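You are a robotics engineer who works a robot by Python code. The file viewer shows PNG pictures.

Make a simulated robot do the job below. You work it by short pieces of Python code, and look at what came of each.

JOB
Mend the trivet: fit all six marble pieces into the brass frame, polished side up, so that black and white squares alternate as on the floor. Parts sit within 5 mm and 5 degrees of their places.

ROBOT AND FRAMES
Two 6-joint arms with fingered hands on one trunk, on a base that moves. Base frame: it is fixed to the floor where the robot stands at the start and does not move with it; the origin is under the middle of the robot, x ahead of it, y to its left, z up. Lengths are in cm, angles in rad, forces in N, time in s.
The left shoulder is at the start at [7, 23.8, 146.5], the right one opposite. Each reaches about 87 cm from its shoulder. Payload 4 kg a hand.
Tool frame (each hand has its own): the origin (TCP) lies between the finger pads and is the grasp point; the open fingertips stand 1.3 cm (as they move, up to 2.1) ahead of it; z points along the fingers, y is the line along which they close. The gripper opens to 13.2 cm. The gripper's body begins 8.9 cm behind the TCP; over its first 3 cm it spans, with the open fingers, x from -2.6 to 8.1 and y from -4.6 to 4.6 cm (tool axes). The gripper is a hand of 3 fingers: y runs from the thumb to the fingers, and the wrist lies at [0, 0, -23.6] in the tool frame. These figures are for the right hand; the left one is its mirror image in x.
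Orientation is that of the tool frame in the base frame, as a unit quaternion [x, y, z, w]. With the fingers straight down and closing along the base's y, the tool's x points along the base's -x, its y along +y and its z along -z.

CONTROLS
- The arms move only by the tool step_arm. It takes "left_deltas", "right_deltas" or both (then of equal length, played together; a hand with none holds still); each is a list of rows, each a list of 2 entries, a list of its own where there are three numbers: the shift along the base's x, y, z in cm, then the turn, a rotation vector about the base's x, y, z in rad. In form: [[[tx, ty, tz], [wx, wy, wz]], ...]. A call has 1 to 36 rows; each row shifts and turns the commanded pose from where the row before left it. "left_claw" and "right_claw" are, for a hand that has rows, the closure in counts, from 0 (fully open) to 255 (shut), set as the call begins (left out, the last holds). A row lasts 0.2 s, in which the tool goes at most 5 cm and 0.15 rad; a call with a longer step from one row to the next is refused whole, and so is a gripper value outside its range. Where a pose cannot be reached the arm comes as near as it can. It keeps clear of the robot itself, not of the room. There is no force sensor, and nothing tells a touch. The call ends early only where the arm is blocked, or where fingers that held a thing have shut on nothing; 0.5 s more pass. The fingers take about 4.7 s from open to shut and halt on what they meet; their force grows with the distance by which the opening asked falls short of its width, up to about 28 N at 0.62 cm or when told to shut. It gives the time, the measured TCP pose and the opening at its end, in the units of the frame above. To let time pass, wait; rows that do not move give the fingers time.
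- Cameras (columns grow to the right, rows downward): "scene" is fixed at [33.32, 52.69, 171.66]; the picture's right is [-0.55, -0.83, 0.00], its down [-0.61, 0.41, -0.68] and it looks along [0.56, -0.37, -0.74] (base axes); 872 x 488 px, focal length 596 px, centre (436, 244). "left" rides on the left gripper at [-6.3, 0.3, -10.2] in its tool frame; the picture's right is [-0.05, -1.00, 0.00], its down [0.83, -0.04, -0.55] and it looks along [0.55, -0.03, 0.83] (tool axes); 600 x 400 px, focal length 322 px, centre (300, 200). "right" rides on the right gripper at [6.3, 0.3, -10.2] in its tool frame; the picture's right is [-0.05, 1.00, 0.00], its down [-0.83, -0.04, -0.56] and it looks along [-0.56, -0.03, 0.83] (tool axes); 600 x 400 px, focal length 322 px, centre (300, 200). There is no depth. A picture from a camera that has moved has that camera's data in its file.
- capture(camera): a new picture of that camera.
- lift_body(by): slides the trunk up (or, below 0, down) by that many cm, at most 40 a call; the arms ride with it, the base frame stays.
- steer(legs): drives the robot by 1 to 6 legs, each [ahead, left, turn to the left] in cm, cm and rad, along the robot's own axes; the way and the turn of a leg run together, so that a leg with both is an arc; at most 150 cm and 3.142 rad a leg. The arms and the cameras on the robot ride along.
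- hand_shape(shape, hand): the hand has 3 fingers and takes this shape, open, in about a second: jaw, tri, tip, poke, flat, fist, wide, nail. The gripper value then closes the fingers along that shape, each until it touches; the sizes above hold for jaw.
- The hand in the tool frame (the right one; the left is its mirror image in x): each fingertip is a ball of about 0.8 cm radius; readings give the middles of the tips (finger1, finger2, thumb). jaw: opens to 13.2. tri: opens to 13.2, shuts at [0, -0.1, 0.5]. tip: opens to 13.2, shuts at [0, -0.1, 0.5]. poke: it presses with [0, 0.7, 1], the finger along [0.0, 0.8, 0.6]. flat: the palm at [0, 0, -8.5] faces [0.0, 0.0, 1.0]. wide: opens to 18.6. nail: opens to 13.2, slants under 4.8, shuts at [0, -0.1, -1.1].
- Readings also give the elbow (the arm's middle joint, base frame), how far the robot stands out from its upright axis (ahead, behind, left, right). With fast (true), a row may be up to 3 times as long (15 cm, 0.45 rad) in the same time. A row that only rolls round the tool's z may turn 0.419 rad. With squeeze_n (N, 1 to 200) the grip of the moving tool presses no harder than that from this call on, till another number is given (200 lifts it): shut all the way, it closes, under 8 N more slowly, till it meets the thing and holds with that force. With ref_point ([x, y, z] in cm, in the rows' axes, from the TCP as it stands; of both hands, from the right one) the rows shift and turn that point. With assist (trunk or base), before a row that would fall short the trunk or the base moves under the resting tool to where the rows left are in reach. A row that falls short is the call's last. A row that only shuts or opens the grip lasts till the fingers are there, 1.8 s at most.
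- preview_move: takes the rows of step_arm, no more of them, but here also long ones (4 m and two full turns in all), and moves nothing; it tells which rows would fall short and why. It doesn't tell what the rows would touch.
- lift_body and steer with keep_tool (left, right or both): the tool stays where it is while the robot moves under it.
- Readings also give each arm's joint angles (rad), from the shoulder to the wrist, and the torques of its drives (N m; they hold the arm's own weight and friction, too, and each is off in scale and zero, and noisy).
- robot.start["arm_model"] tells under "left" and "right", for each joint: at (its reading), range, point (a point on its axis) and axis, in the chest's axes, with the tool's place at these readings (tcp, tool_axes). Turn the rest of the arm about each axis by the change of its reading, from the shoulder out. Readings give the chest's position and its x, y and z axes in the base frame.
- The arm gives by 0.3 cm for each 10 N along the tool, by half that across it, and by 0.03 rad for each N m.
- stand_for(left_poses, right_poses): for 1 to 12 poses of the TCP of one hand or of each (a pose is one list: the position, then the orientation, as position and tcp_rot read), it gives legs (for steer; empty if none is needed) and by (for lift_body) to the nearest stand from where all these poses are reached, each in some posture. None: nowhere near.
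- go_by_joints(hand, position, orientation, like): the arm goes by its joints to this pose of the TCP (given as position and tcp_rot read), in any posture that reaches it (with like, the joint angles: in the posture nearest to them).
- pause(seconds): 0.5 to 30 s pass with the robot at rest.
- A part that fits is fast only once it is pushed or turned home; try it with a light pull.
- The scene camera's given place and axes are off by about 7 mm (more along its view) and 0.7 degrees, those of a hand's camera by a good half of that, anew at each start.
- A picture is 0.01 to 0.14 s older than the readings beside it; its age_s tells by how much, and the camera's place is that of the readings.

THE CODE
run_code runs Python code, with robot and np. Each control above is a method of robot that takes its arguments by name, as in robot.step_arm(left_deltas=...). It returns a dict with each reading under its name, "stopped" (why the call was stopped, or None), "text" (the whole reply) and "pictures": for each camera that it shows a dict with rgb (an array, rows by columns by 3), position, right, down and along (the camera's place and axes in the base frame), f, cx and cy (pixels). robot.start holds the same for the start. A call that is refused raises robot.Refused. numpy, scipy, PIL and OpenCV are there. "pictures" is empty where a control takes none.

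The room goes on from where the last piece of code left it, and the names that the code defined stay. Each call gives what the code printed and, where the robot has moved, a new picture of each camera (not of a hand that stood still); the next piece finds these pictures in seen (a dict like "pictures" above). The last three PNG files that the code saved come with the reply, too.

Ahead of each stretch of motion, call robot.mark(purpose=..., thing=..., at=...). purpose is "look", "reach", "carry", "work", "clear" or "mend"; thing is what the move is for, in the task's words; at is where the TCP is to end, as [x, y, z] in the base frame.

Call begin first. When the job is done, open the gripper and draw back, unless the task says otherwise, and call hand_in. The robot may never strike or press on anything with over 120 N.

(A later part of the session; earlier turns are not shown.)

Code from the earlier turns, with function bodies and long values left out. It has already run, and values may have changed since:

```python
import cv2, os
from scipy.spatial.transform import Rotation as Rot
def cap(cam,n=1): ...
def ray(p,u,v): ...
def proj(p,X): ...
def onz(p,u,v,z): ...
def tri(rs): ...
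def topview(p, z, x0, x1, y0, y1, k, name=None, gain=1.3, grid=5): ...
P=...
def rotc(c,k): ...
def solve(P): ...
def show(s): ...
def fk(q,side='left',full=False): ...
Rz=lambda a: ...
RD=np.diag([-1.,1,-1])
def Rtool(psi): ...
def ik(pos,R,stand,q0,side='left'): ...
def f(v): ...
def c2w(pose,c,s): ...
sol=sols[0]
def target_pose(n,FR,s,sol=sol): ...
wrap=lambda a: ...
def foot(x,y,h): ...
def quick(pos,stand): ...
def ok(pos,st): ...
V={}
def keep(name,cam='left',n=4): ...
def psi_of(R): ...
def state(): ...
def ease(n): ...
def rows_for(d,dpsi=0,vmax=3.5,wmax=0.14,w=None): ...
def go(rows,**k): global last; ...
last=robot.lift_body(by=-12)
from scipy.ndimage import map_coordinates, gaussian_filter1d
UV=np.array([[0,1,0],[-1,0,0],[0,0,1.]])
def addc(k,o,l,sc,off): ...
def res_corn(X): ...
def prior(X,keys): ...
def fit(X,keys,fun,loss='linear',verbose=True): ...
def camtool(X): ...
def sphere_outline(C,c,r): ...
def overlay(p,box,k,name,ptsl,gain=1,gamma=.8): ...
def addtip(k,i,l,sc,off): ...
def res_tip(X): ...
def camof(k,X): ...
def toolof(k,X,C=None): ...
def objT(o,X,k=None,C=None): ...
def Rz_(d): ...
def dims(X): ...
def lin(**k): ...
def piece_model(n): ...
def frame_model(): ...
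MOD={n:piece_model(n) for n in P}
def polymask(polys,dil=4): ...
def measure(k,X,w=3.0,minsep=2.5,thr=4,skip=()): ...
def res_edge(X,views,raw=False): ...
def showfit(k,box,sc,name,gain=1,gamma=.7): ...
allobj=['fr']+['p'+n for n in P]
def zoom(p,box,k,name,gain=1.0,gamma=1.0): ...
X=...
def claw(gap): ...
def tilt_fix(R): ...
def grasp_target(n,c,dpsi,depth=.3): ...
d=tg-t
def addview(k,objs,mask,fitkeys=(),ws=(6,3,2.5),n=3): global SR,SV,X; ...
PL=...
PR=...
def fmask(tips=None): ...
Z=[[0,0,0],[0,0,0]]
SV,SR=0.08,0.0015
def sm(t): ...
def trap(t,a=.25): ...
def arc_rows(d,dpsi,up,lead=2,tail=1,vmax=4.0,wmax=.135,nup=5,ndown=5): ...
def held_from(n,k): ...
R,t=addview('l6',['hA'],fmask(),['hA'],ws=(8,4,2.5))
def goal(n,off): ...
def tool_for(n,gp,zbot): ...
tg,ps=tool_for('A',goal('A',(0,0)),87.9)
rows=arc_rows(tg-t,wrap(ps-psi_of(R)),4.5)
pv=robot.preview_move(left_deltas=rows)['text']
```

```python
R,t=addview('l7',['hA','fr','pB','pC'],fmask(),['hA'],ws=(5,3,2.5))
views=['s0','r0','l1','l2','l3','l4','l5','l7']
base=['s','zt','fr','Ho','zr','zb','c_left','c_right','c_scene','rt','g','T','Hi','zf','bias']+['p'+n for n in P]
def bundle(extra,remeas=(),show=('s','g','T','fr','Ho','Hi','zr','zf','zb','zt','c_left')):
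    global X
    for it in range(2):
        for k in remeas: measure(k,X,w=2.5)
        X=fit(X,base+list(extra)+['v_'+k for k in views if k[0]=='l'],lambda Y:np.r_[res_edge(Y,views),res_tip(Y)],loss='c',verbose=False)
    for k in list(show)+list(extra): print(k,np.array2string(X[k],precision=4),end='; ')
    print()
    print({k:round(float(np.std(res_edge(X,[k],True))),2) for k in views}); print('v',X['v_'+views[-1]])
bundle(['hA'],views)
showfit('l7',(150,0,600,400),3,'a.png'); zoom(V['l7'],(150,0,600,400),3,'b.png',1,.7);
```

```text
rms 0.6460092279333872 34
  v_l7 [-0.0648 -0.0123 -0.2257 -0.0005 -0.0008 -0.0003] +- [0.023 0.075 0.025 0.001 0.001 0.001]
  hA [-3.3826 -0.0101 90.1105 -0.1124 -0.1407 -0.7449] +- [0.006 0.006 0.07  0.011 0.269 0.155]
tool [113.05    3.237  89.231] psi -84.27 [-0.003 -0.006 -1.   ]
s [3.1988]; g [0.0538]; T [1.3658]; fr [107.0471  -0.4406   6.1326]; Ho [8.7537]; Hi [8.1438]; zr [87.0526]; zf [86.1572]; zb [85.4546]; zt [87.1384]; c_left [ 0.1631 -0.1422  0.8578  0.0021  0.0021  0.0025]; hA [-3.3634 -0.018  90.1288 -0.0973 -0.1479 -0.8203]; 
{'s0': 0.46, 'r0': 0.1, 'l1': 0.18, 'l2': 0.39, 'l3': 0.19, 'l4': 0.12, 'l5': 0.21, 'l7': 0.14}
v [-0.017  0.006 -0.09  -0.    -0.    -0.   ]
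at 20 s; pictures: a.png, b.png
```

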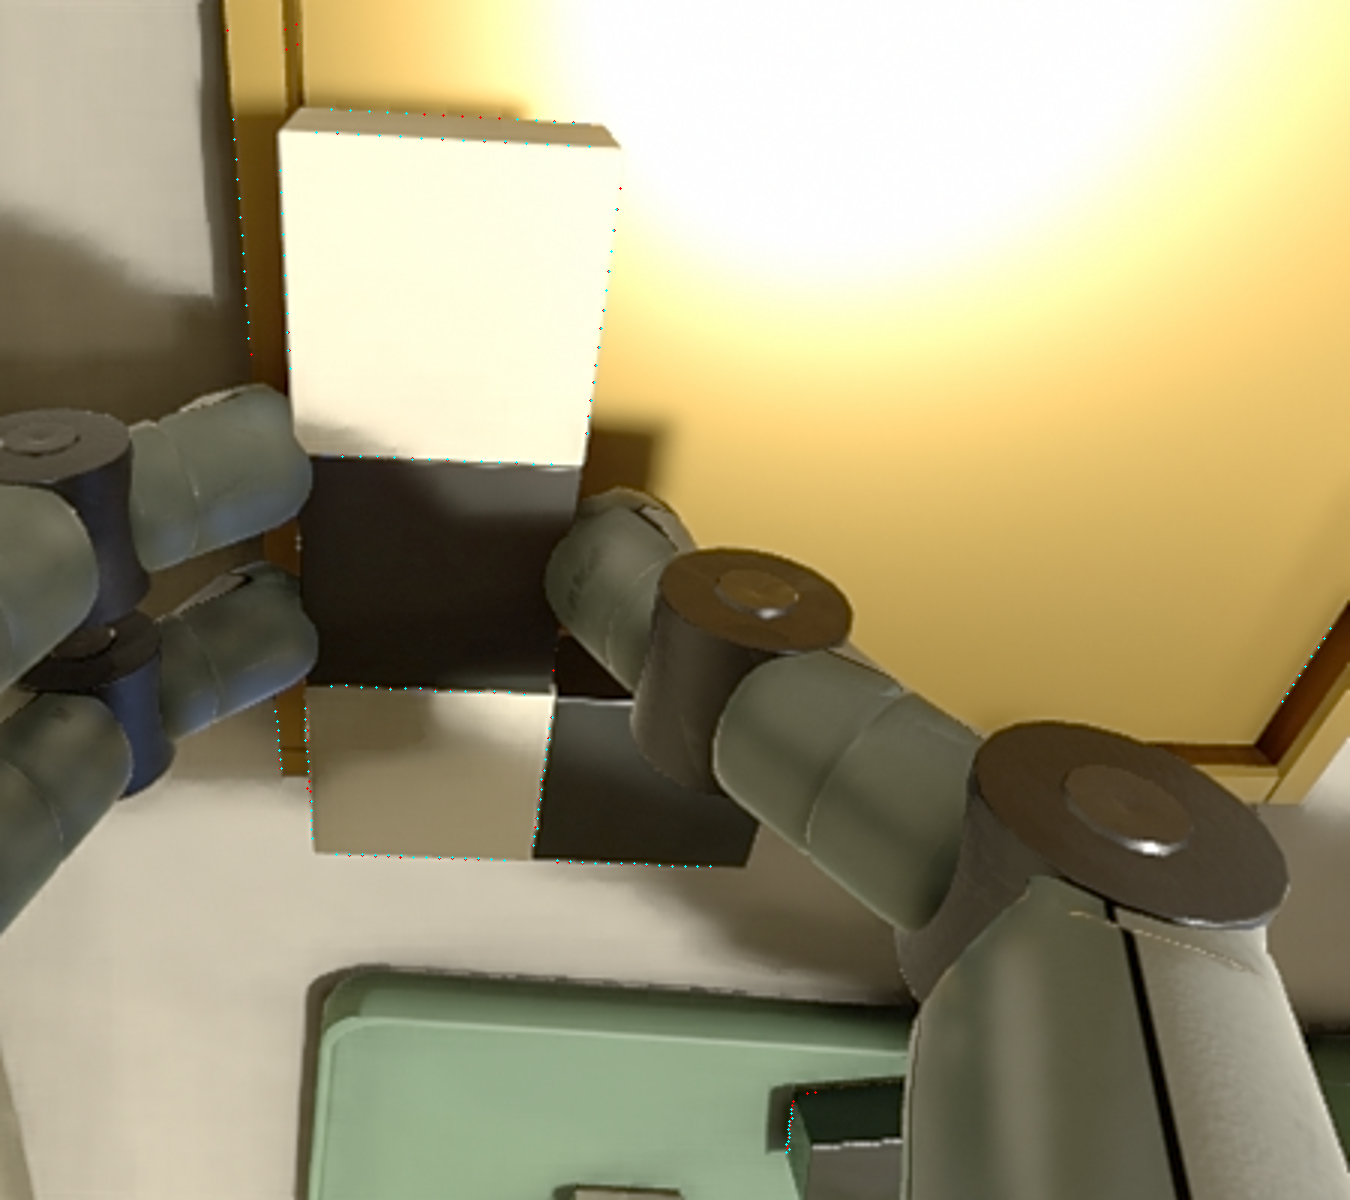

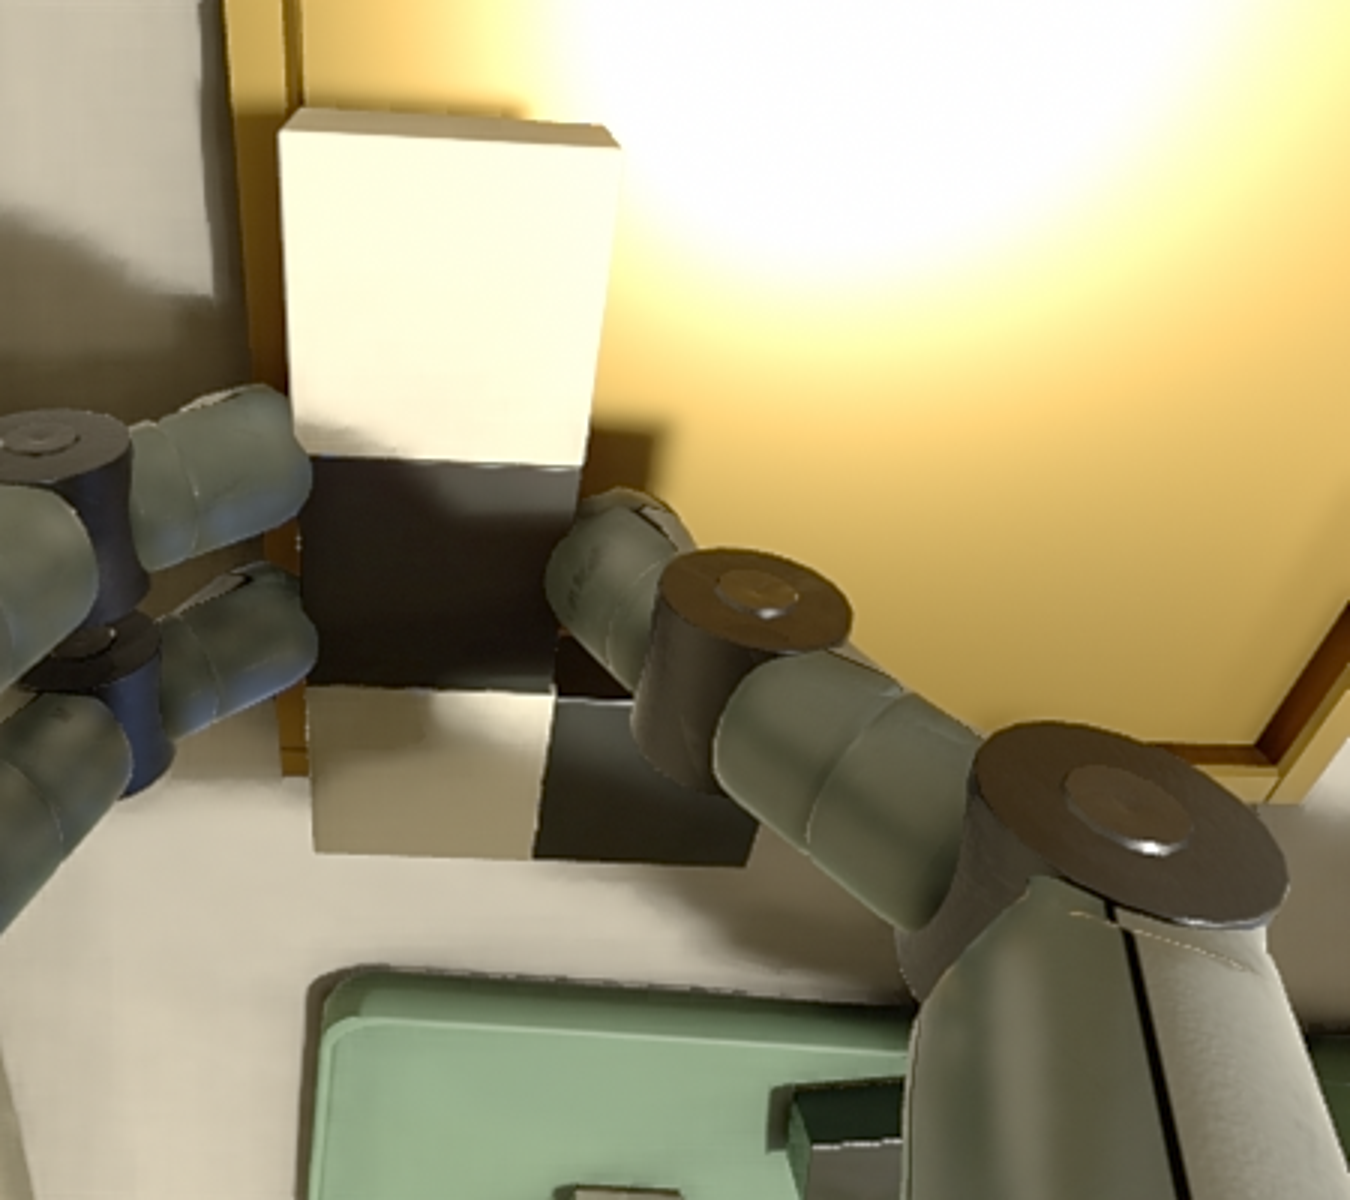

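```python
def measure(k,X,w=3.0,minsep=2.5,thr=2.5,skip=()):
    p=V[k]; C=camof(k,X); D=dims(X); objs=p['objs']; img=p['avg']; H,W=img.shape[:2]
    TT={o:objT(o,X,k,C) for o in objs}; cand=[]
    for o in objs:
        R,t=TT[o]
        for i,(a,b,ty) in enumerate(MOD[o[1]][0]):
            A=R@(a@D)+t;B=R@(b@D)+t
            if ((np.array([A,B])-C['position'])@C['along']).min()<2: continue
            L=np.linalg.norm(proj(C,A)-proj(C,B)); e=min(.15,max(.04,2.5/L)); ns=int(np.clip(L/1.3,12,70)); ts=np.linspace(e,1-e,ns)
            Q=A+ts[:,None]*(B-A)
            uv=proj(C,Q); vis=(uv[:,0]>3)&(uv[:,0]<W-3)&(uv[:,1]>3)&(uv[:,1]<H-3)
            if not vis.any(): continue
            if p.get('mask') is not None: vis&=p['mask'][np.clip(uv[:,1].astype(int),0,H-1),np.clip(uv[:,0].astype(int),0,W-1)]==0
            for o2 in objs:
                if not vis.any(): break
                R2,t2=TT[o2]; q=(Q-t2)@R2; dd=R2.T@(C['position']-t2)-q; dd[np.abs(dd)<1e-9]=1e-9
                for lo,hi in MOD[o2[1]][1]:
                    l,h=np.minimum(lo@D,hi@D)+.002,np.maximum(lo@D,hi@D)-.002
                    t0=(l-q)/dd;t1=(h-q)/dd; tn=np.minimum(t0,t1).max(1); tf=np.maximum(t0,t1).min(1)
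                    vis&=~((tn<tf)&(tf>0))
            if vis.any():
                tg=uv[-1]-uv[0];L=np.linalg.norm(tg);tg/=L; cand.append((o,i,ty,uv[vis],tg,L/(ns-1)))
    obs=[]
    for j,(o,i,ty,uv,tg,sp_) in enumerate(cand):
        if ty in skip or o in p.get('nouse',()) or (o,ty) in p.get('skip',()) or (o,i) in p.get('skip',()): continue
        nn=np.array([-tg[1],tg[0]]); lo=np.full(len(uv),-float(w)); hi=-lo; good=np.ones(len(uv),bool)
        for j2,c2 in enumerate(cand):
            if j2==j: continue
            dl=c2[3][None]-uv[:,None]; near=np.abs(dl@tg)<(5 if abs(c2[4]@tg)>.9 and not(c2[0]==o and c2[2]==ty) else 1.2); dn=np.where(near,dl@nn,99)
            good&=np.abs(dn).min(1)>minsep
            hi=np.minimum(hi,np.where(dn>0,dn,99).min(1)/2); lo=np.maximum(lo,np.where(dn<0,dn,-99).max(1)/2)
        if good.sum()<4: continue
        uv,lo,hi=uv[good],lo[good],hi[good]; off=np.arange(-w-2,w+2.01,.125)
        prof=0
        for a in(-.7,0,.7):
            q=uv[:,None]+a*tg+off[None,:,None]*nn-.5
            prof=prof+np.stack([map_coordinates(img[...,c],[q[...,1],q[...,0]],order=1,mode='nearest') for c in range(3)],-1)/3
        gr=gaussian_filter1d(prof,4.5,axis=1,order=1,mode='nearest')*8; g=np.linalg.norm(gr,axis=2)/1.73
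        m=(off[None]>=lo[:,None])&(off[None]<=hi[:,None]); jj=np.argmax(g*m,1); ii=np.arange(len(uv)); jj=np.clip(jj,1,len(off)-2)
        okk=(g[ii,jj]>(thr if p['cam']=='left' else 4))&(g[ii,jj]>=g[ii,jj-1])&(g[ii,jj]>=g[ii,jj+1])
        if okk.sum()<4: continue
        d=off[jj][okk]; uv=uv[okk]; sg=np.sign(gr[ii,jj].sum(1))[okk]; inl=np.abs(d-np.median(d))<max(.9,w/3)
        if inl.sum()<4 or inl.mean()<.6: continue
        d=d[inl];uv=uv[inl]; a=(uv-uv.mean(0))@tg; co=np.polyfit(a,d,1); rs=np.std(d-np.polyval(co,a))
        if rs>.4: continue
        e=np.array([-1,1])*a.std(); pp=uv.mean(0)+e[:,None]*tg+np.polyval(co,e)[:,None]*nn
        obs.append((k,o,i,pp,min(1.1,np.sqrt(len(d)*sp_/22))/.3*(.6 if ty in('bot','Hozb') else 1),nn*sg[inl].mean(),uv+d[:,None]*nn,ty))
    p['obs']=obs; p['cand']=cand; p['pk']={}
    for o in objs:
        l=[b for b in obs if b[1]==o]
        if l: p['pk'][o]=(np.array([MOD[o[1]][0][b[2]][0] for b in l]),np.array([MOD[o[1]][0][b[2]][1] for b in l]),np.array([b[3] for b in l]),np.array([b[4] for b in l]),np.array([b[5] for b in l]))
    return obs
GL=[(0,205),(40,191),(92,187),(133,160),(132,145),(160,136),(193,141),(238,128),(249,134),(254,160),(248,172),(200,192),(199,205),(238,187),(250,192),(256,216),(250,228),(207,248),(204,261),(188,268),(133,320),(140,400),(0,400)]
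GR=[(332,192),(338,174),(357,162),(373,168),(382,182),(420,187),(434,203),(432,216),(476,246),(500,240),(550,253),(579,290),(577,308),(570,320),(592,400),(452,400),(455,340),(448,312),(390,268),(368,256),(360,233),(337,212)]
MG=polymask([GL,GR],dil=3)
V['l7']['mask']=MG
bundle(['hA'],views)
showfit('l7',(150,0,600,400),3,'a.png')
def inframe(o,k=None):
    R,t=objT(o,X,k); Rf,tf=objT('fr',X); return Rf.T@R,Rf.T@(t-tf)
def report(o,k=None):
    n=o[1]; R,t=inframe(o,k); kk,a,b=sol[n][:3]; s=X['s'][0]; out=[]
    for c in P[n]:
        w=R@[c[0]*s,c[1]*s,-X['T'][0]]+t; cell=np.array(rotc(c,kk))+[a,b]
        out.append('%s:(%+.2f %+.2f z%.2f)'%(tuple(cell.tolist()),*(w[:2]-(cell-2)*s),w[2]-X['zf'][0]))
    print(o,'ang %.2f'%wrap(np.degrees(np.arctan2(R[1,0],R[0,0]))-90*kk),' '.join(out))
report('hA','l7'); print(toolof('l7',X))
```

```text
s [3.2051]; g [0.0548]; T [1.3814]; fr [107.044   -0.5081   6.13  ]; Ho [8.772]; Hi [8.1697]; zr [86.9707]; zf [86.1009]; zb [85.379]; zt [87.0855]; c_left [ 0.1715 -0.1477  0.865   0.0016  0.0021  0.0027]; hA [-3.3847 -0.0269 90.1198 -0.1198 -0.1866 -0.8117]; 
{'s0': 0.47, 'r0': 0.11, 'l1': 0.2, 'l2': 0.31, 'l3': 0.19, 'l4': 0.13, 'l5': 0.25, 'l7': 0.73}
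v [-0.038  0.05  -0.057  0.001 -0.001 -0.   ]
hA ang -0.28 (0, 4):(-0.10 -0.01 z1.79) (1, 4):(-0.10 -0.03 z1.85) (2, 4):(-0.11 -0.05 z1.91) (0, 3):(-0.12 -0.01 z1.81)
(array([[-0.1  ,  0.995, -0.003],
       [ 0.995,  0.1  , -0.004],
       [-0.004, -0.003, -1.   ]]), array([113.079,   3.313,  89.408]))
at 20 s; pictures: a.png
```

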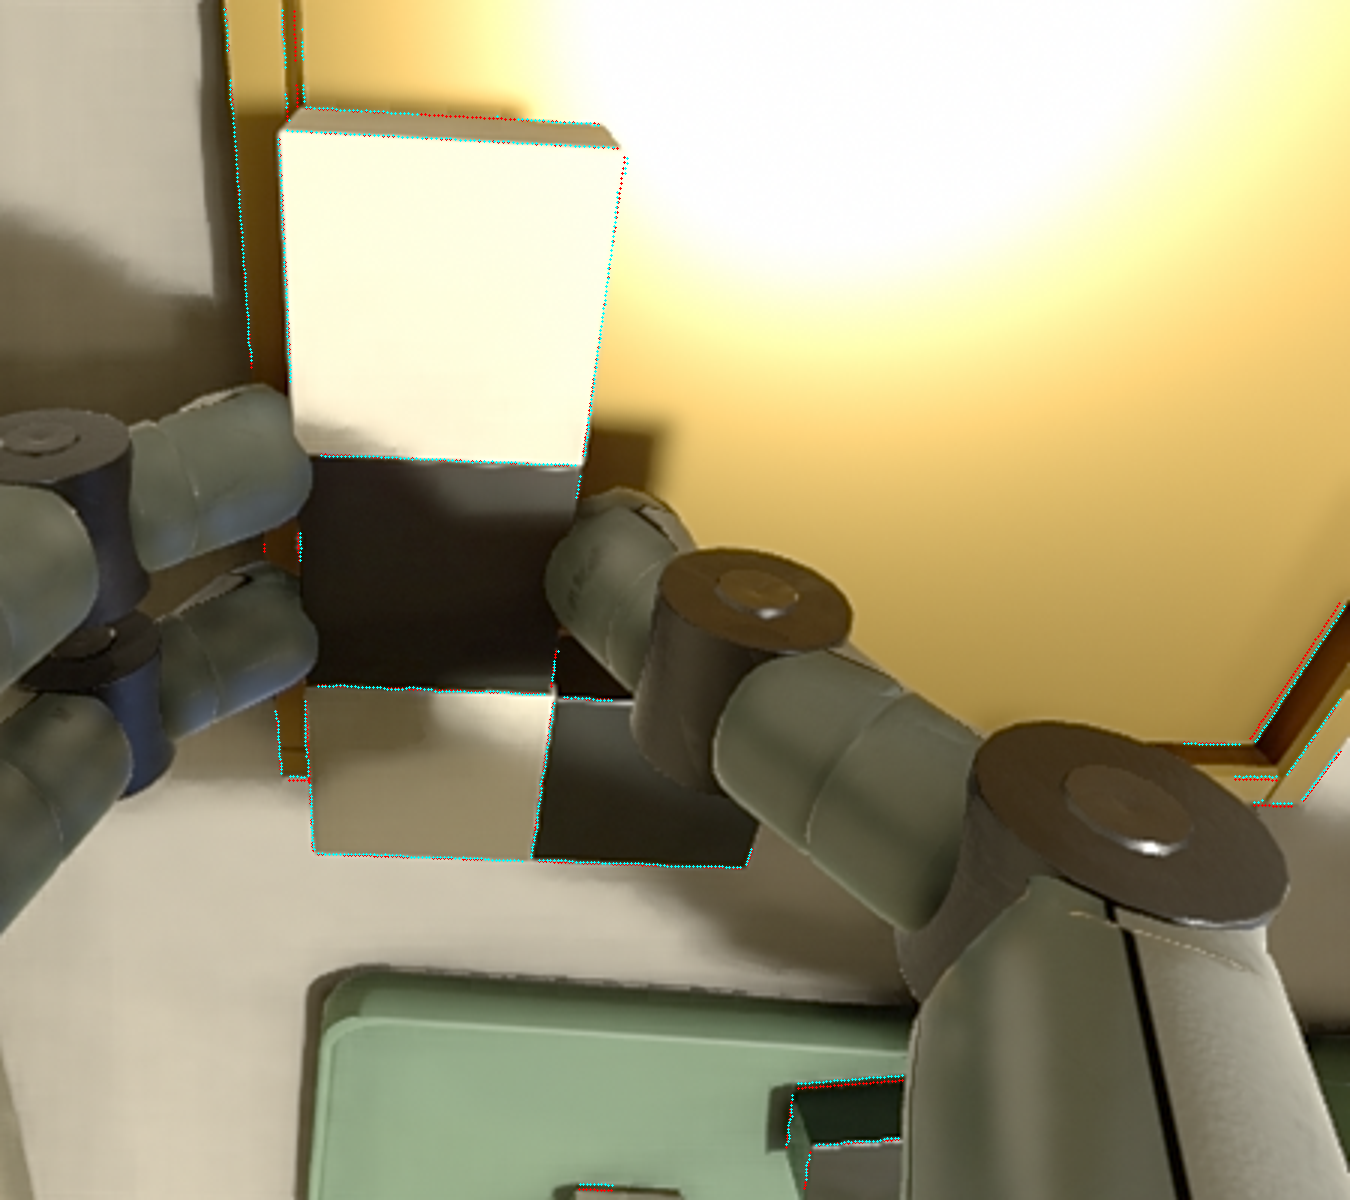

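```python
zoom(V['l7'],(520,190,600,280),12,'a.png',1,.8); zoom(V['l7'],(205,0,285,70),12,'b.png',1,.8); zoom(V['r4'],(520,60,600,190),9,'c.png',1.6,.8);
```

```text
at 20 s; pictures: a.png, b.png, c.png
```

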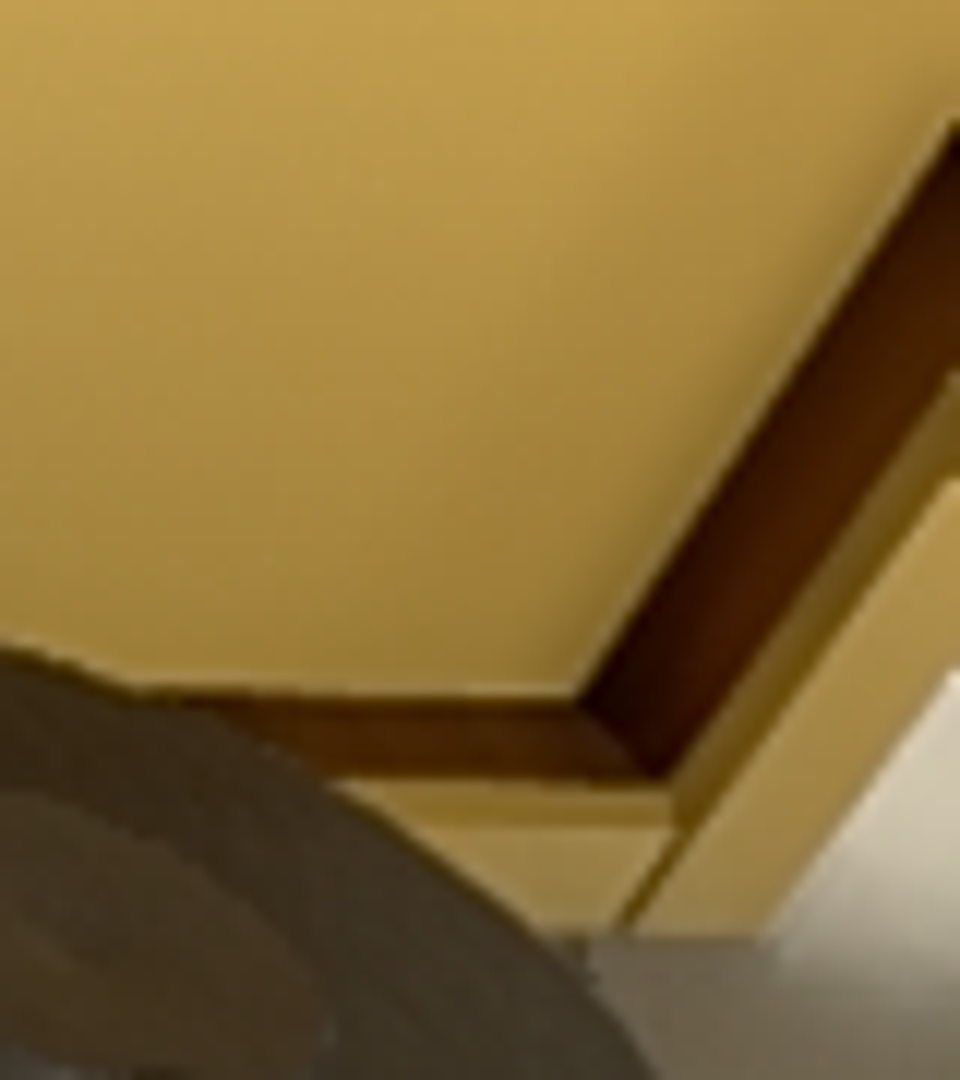

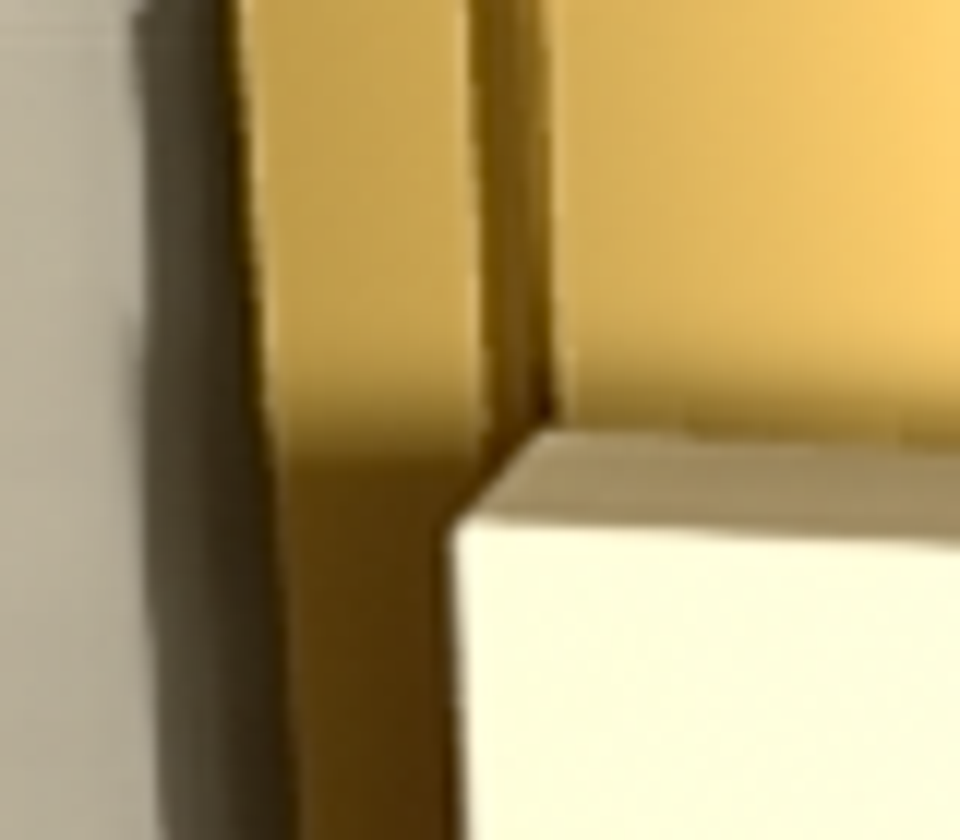

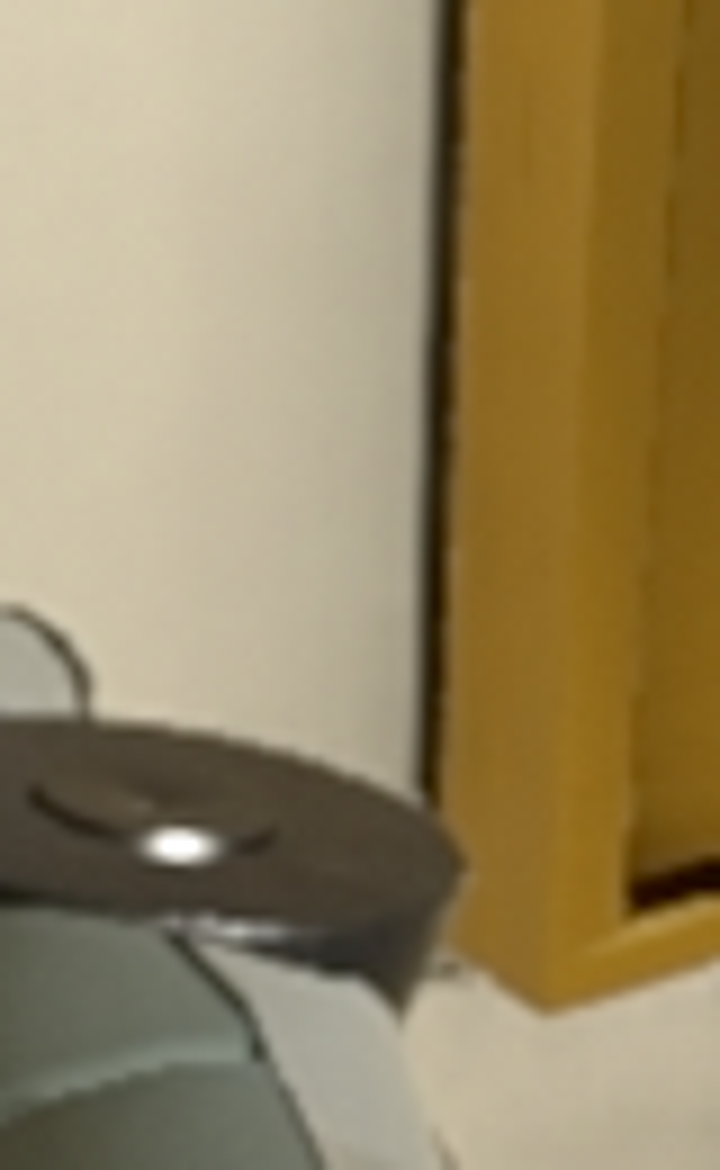

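```python
DIM=['s','g','T','Ho','Hi','zr','zf','zb','Hw','zc']
X['Hw']=X['Hi']-.07; X['zc']=X['zr']-.22; X['zf']=X['zf']+.05
def lin(**k):
    M=np.zeros((3,len(DIM)))
    for a,b in k.items(): M[:,DIM.index(a)]=b
    return M
def frame_model():
    E=[];B=[];Z=[0,0,1]
    for d in [(1,0),(0,1),(-1,0),(0,-1)]:
        d3=np.array([*d,0.]); t3=np.array([-d[1],d[0],0.])
        B.append((lin(Hi=d3,Ho=-t3,zb=Z),lin(Ho=d3+t3,zr=Z)));B.append((lin(Hw=d3,Ho=-t3,zb=Z),lin(Ho=d3+t3,zc=Z)))
        for H,z in [('Ho','zr'),('Ho','zb'),('Hi','zr'),('Hw','zc'),('Hw','zf')]:
            for a in np.arange(-1,.9,.4): E.append((lin(**{H:d3+t3*a,z:Z}),lin(**{H:d3+t3*(a+.4),z:Z}),H+z))
    return E,B
MOD={n:piece_model(n) for n in P}; MOD['r']=frame_model()
base+=['Hw','zc']
SHOW=('s','g','T','fr','Ho','Hi','Hw','zr','zc','zf','zb','zt','c_left')
bundle(['hA'],views,SHOW);bundle(['hA'],views,SHOW)
showfit('l7',(150,0,600,400),3,'a.png')
report('hA','l7'); print(toolof('l7',X))
e=res_edge(X,['l7'],True).reshape(-1,2).mean(1)
print([(b[1],b[7],round(float(x),2)) for b,x in zip(V['l7']['obs'],e)])
```

```text
s [3.2056]; g [0.0548]; T [1.3778]; fr [107.033   -0.5024   6.1302]; Ho [8.795]; Hi [8.2076]; Hw [8.0896]; zr [86.9667]; zc [86.8372]; zf [86.2617]; zb [85.381]; zt [87.0619]; c_left [ 0.163  -0.1422  0.8725  0.002   0.0025  0.0032]; hA [-3.3914 -0.0226 90.1083 -0.1284 -0.223  -0.8332]; 
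{'s0': 0.48, 'r0': 0.11, 'l1': 0.19, 'l2': 0.31, 'l3': 0.18, 'l4': 0.12, 'l5': 0.24, 'l7': 0.33}
v [-0.024  0.059 -0.025  0.001 -0.    -0.   ]
s [3.2055]; g [0.0548]; T [1.3778]; fr [107.0332  -0.5018   6.1257]; Ho [8.797]; Hi [8.2094]; Hw [8.0918]; zr [86.9647]; zc [86.8341]; zf [86.2584]; zb [85.3815]; zt [87.0617]; c_left [ 0.1632 -0.1419  0.873   0.002   0.0024  0.0033]; hA [-3.3914 -0.0223 90.1053 -0.1285 -0.2261 -0.8332]; 
{'s0': 0.49, 'r0': 0.11, 'l1': 0.19, 'l2': 0.31, 'l3': 0.18, 'l4': 0.12, 'l5': 0.24, 'l7': 0.32}
v [-0.022  0.059 -0.024  0.001 -0.    -0.   ]
hA ang -0.28 (0, 4):(-0.11 +0.01 z1.66) (1, 4):(-0.11 -0.01 z1.72) (2, 4):(-0.11 -0.02 z1.78) (0, 3):(-0.13 +0.01 z1.69)
(array([[-0.1  ,  0.995, -0.003],
       [ 0.995,  0.1  , -0.005],
       [-0.004, -0.004, -1.   ]]), array([113.089,   3.321,  89.441]))
[('hA', 'in', -0.25), ('hA', 'top', 0.17), ('hA', 'top', -0.06), ('hA', 'in', 0.14), ('hA', 'top', -0.46), ('hA', 'top', -0.05), ('hA', 'top', -0.01), ('hA', 'bot', 0.01), ('hA', 'top', 0.01), ('hA', 'top', 0.0), ('hA', 'top', -0.12), ('hA', 'in', -0.01), ('hA', 'top', -0.08), ('hA', 'top', -0.02), ('fr', 'Hozr', 0.09), ('fr', 'Hozr', -0.06), ('fr', 'Hozr', 0.07), ('fr', 'Hizr', -0.04), ('fr', 'Hizr', 0.03), ('fr', 'Hozr', -0.01), ('fr', 'Hozr', -0.07), ('fr', 'Hizr', 0.02), ('fr', 'Hwzc', -0.04), ('fr', 'Hwzf', 0.03), ('fr', 'Hozr', -0.02), ('fr', 'Hizr', 0.0), ('fr', 'Hwzc', 0.02), ('fr', 'Hwzf', 0.01), ('pB', 'bot', 0.43), ('pC', 'top', -1.56), ('pC', 'bot', 0.19), ('pC', 'top', 0.16), ('pC', 'bot', -0.38)]
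at 20 s; pictures: a.png
```

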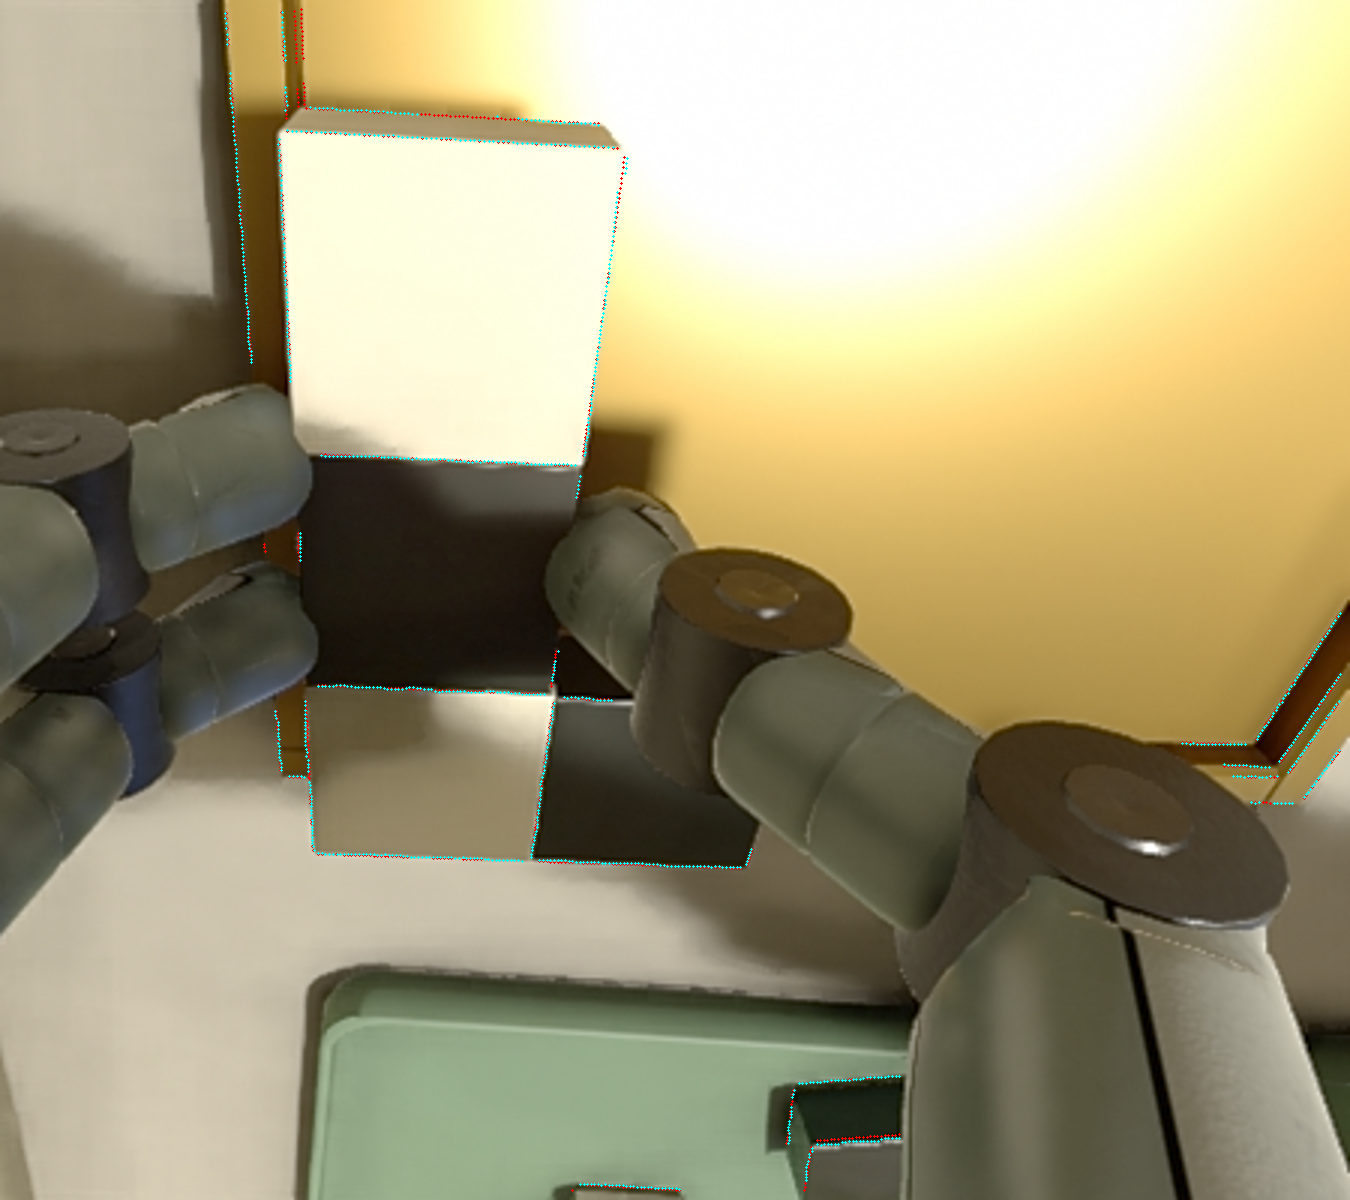

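```python
def delta_to(n,k,off,ztcp,dang=0,level=1.0):
    R,t=toolof(k,X); Ro,to=objT('h'+n,X,k); gp=goal(n,off); Rg=Rz_(gp[2])@UV
    cen=np.r_[np.mean(list(P[n]),0)*X['s'][0],-X['T'][0]]
    w=Rot.from_matrix(Rz_(dang)@Rg@Ro.T).as_rotvec(); w[:2]*=level; Rw=Rot.from_rotvec(w).as_matrix()
    cnow=t+Rw@(Ro@cen+to-t); cg=Rg@cen+[gp[0],gp[1],0]
    return np.r_[(cg-cnow)[:2],ztcp-t[2]],w
def down_rows(d,w,a=(.5,.5,0,0),b=(.2,.3,.3,.2)):
    return [[[d[0]*i,d[1]*i,d[2]*j],(w*i).tolist()] for i,j in zip(a,b)]
d,w=delta_to('A','l7',(-.1,.1),88.28,level=.8); print(d,w)
go(down_rows(d,w))
R,t=addview('l8',['hA','fr','pB','pC'],MG,['hA'],ws=(5,3,2.5)); report('hA','l8')
showfit('l8',(150,0,600,400),3,'a.png')
```

```text
[ 0.103 -0.02  -1.161] [ 0.016 -0.005  0.005]
t 21.3 stop None pos [112.91, 3.39, 88.2] psi -83.92 z [ 0.004  0.004 -1.   ] gap 2.78 
 tips [[-1.23, 2.09, 0.41], [1.2, 2.06, 0.49], [-0.06, -2.07, 0.39]] 
 q [0.744, -0.007, 0.0, 0.897, -0.014, -1.634, 0.358] tau [19.63, 0.86, -0.44, 6.44, -0.14, -0.18, -0.13] 
 chest [46.53, -4.28, 134.64] elbow [81.6, 11.1, 112.97]
rms 1.035595783741691 60
  v_l8 [-0.0504  0.1854 -0.0131 -0.0009 -0.0009 -0.0006] +- [0.015 0.026 0.022 0.001 0.001 0.001]
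  hA [-3.3764 -0.0115 90.0433 -0.0351 -0.0937  0.4051] +- [0.006 0.005 0.069 0.01  0.21  0.17 ]
tool [112.913   3.379  88.241] psi -83.85 [ 0.004  0.006 -1.   ]
hA ang 0.07 (0, 4):(-0.21 -0.16 z0.59) (1, 4):(-0.21 -0.15 z0.55) (2, 4):(-0.21 -0.15 z0.51) (0, 3):(-0.21 -0.16 z0.58)
at 21 s; pictures: scene, left, a.png
```

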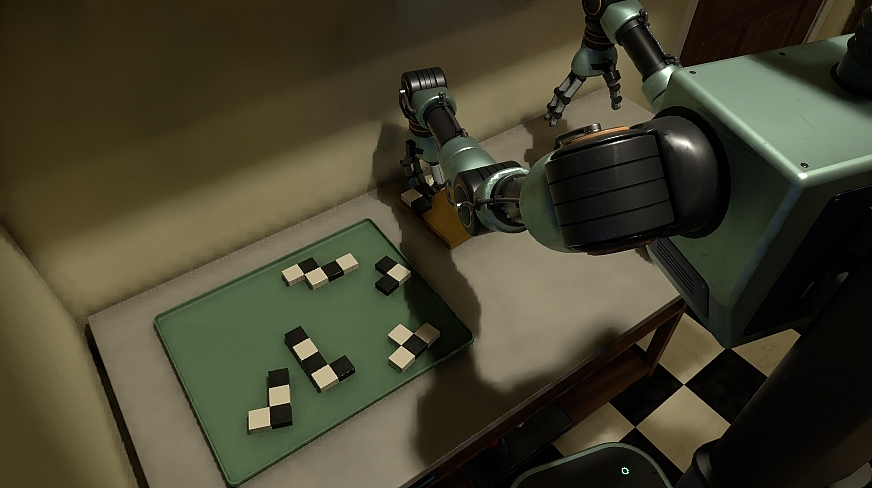

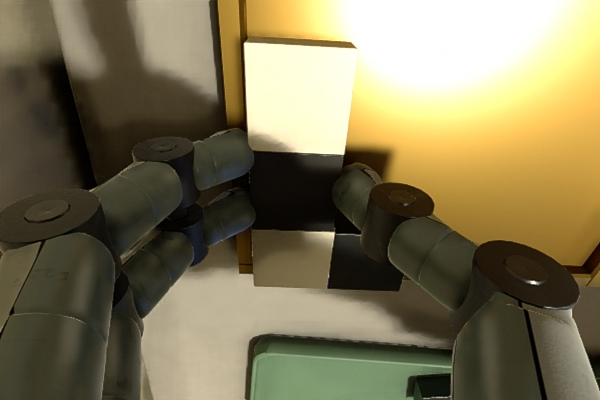

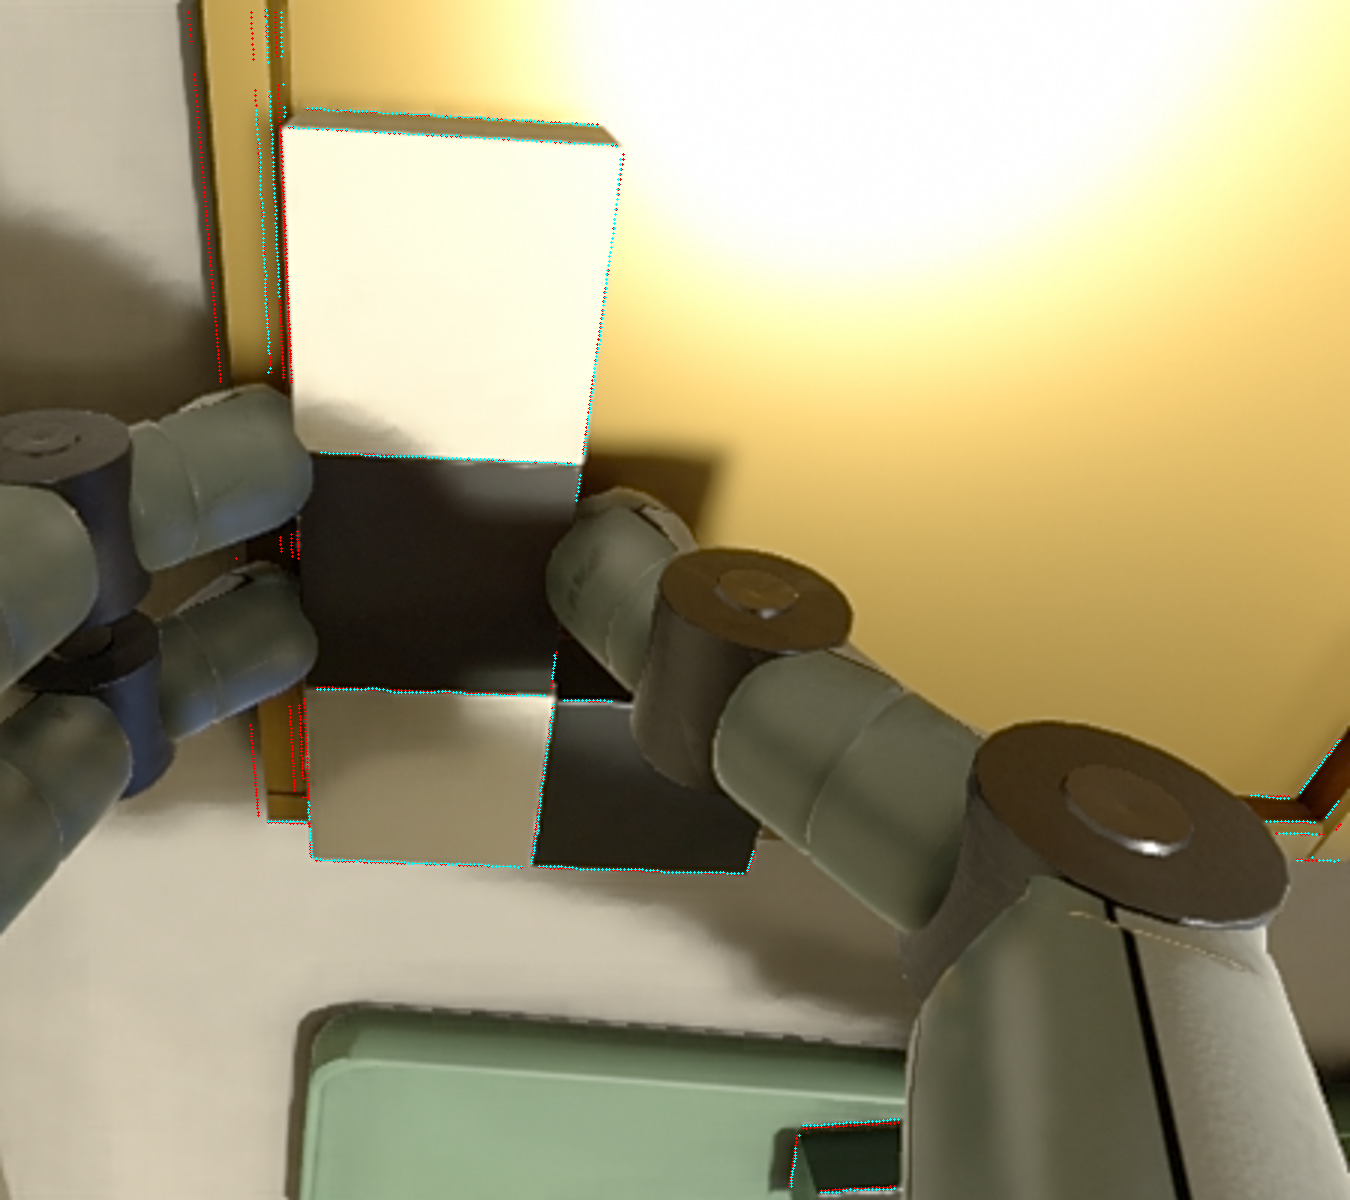

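```python
from scipy.ndimage import gaussian_filter
def coarse(k,rng=.3):
    # grid search of the camera shift on an edge-strength score
    global X
    p=V[k]; C=camof(k,X); measure(k,X,w=2.5); D=dims(X)
    img=np.sqrt(p['avg']+4); gx=gaussian_filter(img,(.8,.8,0),order=(0,1,0)); gy=gaussian_filter(img,(.8,.8,0),order=(1,0,0))
    J=[(gx*gx).sum(2),(gx*gy).sum(2),(gy*gy).sum(2)]; Q=[];N=[]
    for o,i,ty,uv,tg,sp_ in p['cand']:
        if o[0]=='h' or o in p.get('loose',()): continue
        R,t=objT(o,X,k,C); z=(R@(MOD[o[1]][0][i][0]@D)+t)[2]
        for q in uv[::2]: Q.append(onz(C,*q,z));N.append([-tg[1],tg[0]])
    Q=np.array(Q);N=np.array(N); best=[]
    g=np.arange(-rng,rng+.01,.03); gz=np.arange(-.21,.22,.03)
    S=np.stack(np.meshgrid(g,g,gz,indexing='ij'),-1).reshape(-1,3); sc=[]
    for ch in np.array_split(S,20):
        uv=proj(C,Q[None]-ch[:,None])-.5; j=[cv2.remap(a.astype(np.float32),uv[...,0].astype(np.float32),uv[...,1].astype(np.float32),cv2.INTER_LINEAR) for a in J]
        e=np.sqrt(np.maximum(0,j[0]*N[:,0]**2+2*j[1]*N[:,0]*N[:,1]+j[2]*N[:,1]**2)); sc.append((e/(e+.7)).mean(1))
    sc=np.concatenate(sc); b=np.argmax(sc); X['v_'+k]=X['v_'+k]+np.r_[S[b],0,0,0]; return S[b],sc[b]
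def addview(k,objs,mask,fitkeys=(),ws=(3,2.5,2),n=3,loose=()):
    global X
    p=keep(k,n=n) if k not in V else V[k]
    p['objs']=list(objs);p['mask']=mask;p['loose']=loose;X['v_'+k]=np.zeros(6)
    R,t=toolof(k,X); X['v_'+k][:3]=(p['tp']-t)/2
    print('coarse',coarse(k))
    for w in ws:
        measure(k,X,w=w); X=fit(X,['v_'+k]+list(fitkeys),lambda Y:res_edge(Y,[k]),loss='c',verbose=w==ws[-1])
    R,t=toolof(k,X); print('tool',t,'psi %.2f'%psi_of(R),R[:,2]); return R,t
R,t=addview('l8',['hA','fr','pB','pC'],MG,['hA']); report('hA','l8')
showfit('l8',(150,0,600,400),3,'a.png')
e=res_edge(X,['l8'],True).reshape(-1,2).mean(1)
print([(b[1],b[7],round(float(x),2)) for b,x in zip(V['l8']['obs'],e)])
```

```text
coarse (array([ 0.12, -0.  ,  0.09]), np.float64(0.727890784511617))
rms 0.7493947352428632 68
  v_l8 [ 0.0927  0.0996  0.0612  0.0003 -0.0003 -0.    ] +- [0.014 0.021 0.02  0.001 0.001 0.001]
  hA [-3.3805 -0.0125 89.9727 -0.0416 -0.0519  0.5488] +- [0.005 0.005 0.055 0.01  0.21  0.133]
tool [113.047   3.304  88.322] psi -83.82 [ 0.004  0.007 -1.   ]
hA ang 0.03 (0, 4):(-0.13 -0.04 z0.67) (1, 4):(-0.13 -0.03 z0.62) (2, 4):(-0.14 -0.03 z0.56) (0, 3):(-0.13 -0.04 z0.66)
[('hA', 'in', -0.41), ('hA', 'top', -0.02), ('hA', 'top', -0.09), ('hA', 'in', 0.1), ('hA', 'top', -0.18), ('hA', 'top', -0.03), ('hA', 'bot', 0.26), ('hA', 'top', -0.12), ('hA', 'top', -0.08), ('hA', 'top', -0.11), ('hA', 'in', -0.06), ('hA', 'top', -0.05), ('hA', 'top', -0.06), ('fr', 'Hozr', 0.14), ('fr', 'Hozr', 0.13), ('fr', 'Hozr', -0.05), ('fr', 'Hizr', 0.03), ('fr', 'Hizr', 0.1), ('fr', 'Hwzc', -0.22), ('fr', 'Hwzf', -0.25), ('fr', 'Hwzf', -0.03), ('fr', 'Hozr', -0.12), ('fr', 'Hozr', -0.09), ('fr', 'Hizr', 0.1), ('fr', 'Hwzc', -0.07), ('fr', 'Hwzf', 0.04), ('fr', 'Hwzc', -0.08), ('fr', 'Hwzf',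 -0.01), ('pC', 'top', -1.61), ('pC', 'bot', 0.43), ('pC', 'bot', -0.08)]
at 21 s; pictures: a.png
```

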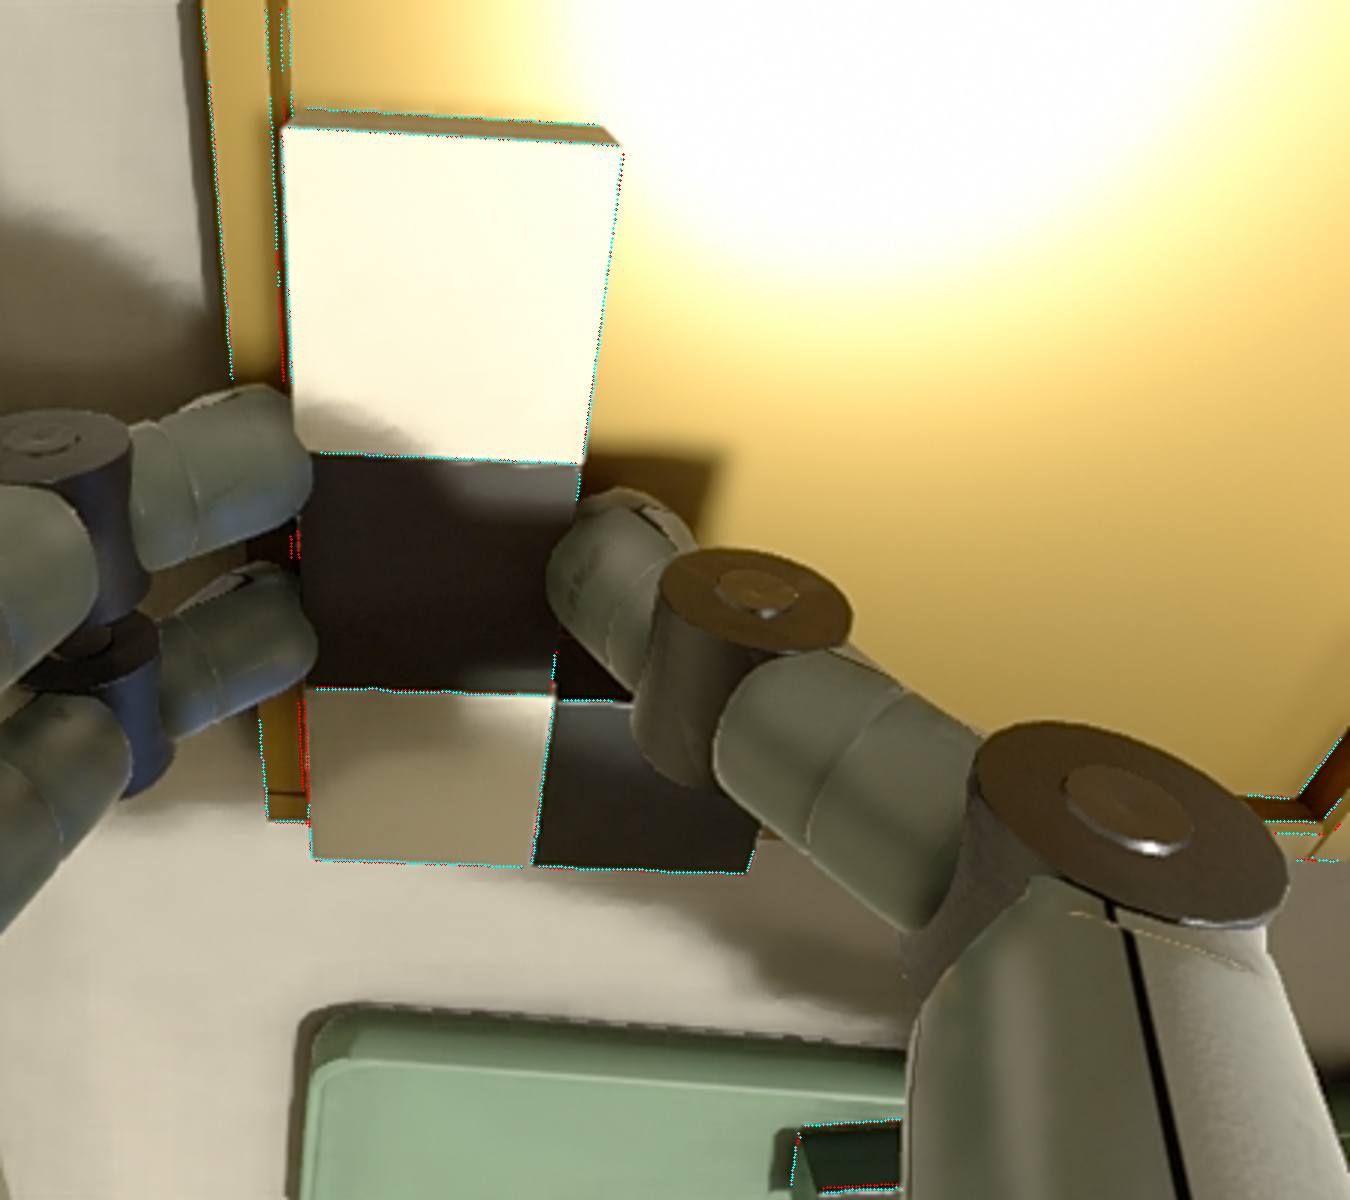

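```python
d,w=delta_to('A','l8',(-.05,.09),88.25,level=0); print(d,w)
go([[d.tolist(),[0,0,0]]])
R,t=addview('l9',['hA','fr','pB','pC'],MG,['hA']); report('hA','l9')
```

```text
[ 0.133 -0.071 -0.072] [-0.     0.    -0.001]
t 21.9 stop None pos [113.03, 3.3, 88.19] psi -83.92 z [ 0.004  0.004 -1.   ] gap 2.76 
 tips [[-1.24, 2.13, 0.35], [1.2, 2.06, 0.49], [0.04, -2.15, 0.32]] 
 q [0.752, -0.007, 0.0, 0.88, -0.014, -1.627, 0.358] tau [20.9, 1.58, -0.53, 6.46, 0.02, 0.04, -0.12] 
 chest [46.5, -4.26, 134.64] elbow [81.96, 11.2, 113.15]
coarse (array([0.09, 0.06, 0.09]), np.float64(0.7493442505806833))
rms 0.732448509311787 60
  v_l9 [ 0.0457  0.0691  0.1423  0.0003 -0.0002  0.0003] +- [0.014 0.022 0.021 0.001 0.001 0.001]
  hA [-3.3893 -0.0711 90.141  -0.1425  0.8001 -1.0401] +- [0.006 0.005 0.074 0.01  0.208 0.17 ]
tool [113.174   3.297  88.223] psi -83.80 [ 0.002  0.009 -1.   ]
hA ang 0.21 (0, 4):(-0.09 +0.05 z0.47) (1, 4):(-0.09 +0.06 z0.50) (2, 4):(-0.09 +0.07 z0.54) (0, 3):(-0.07 +0.05 z0.42)
at 22 s; pictures: scene
```

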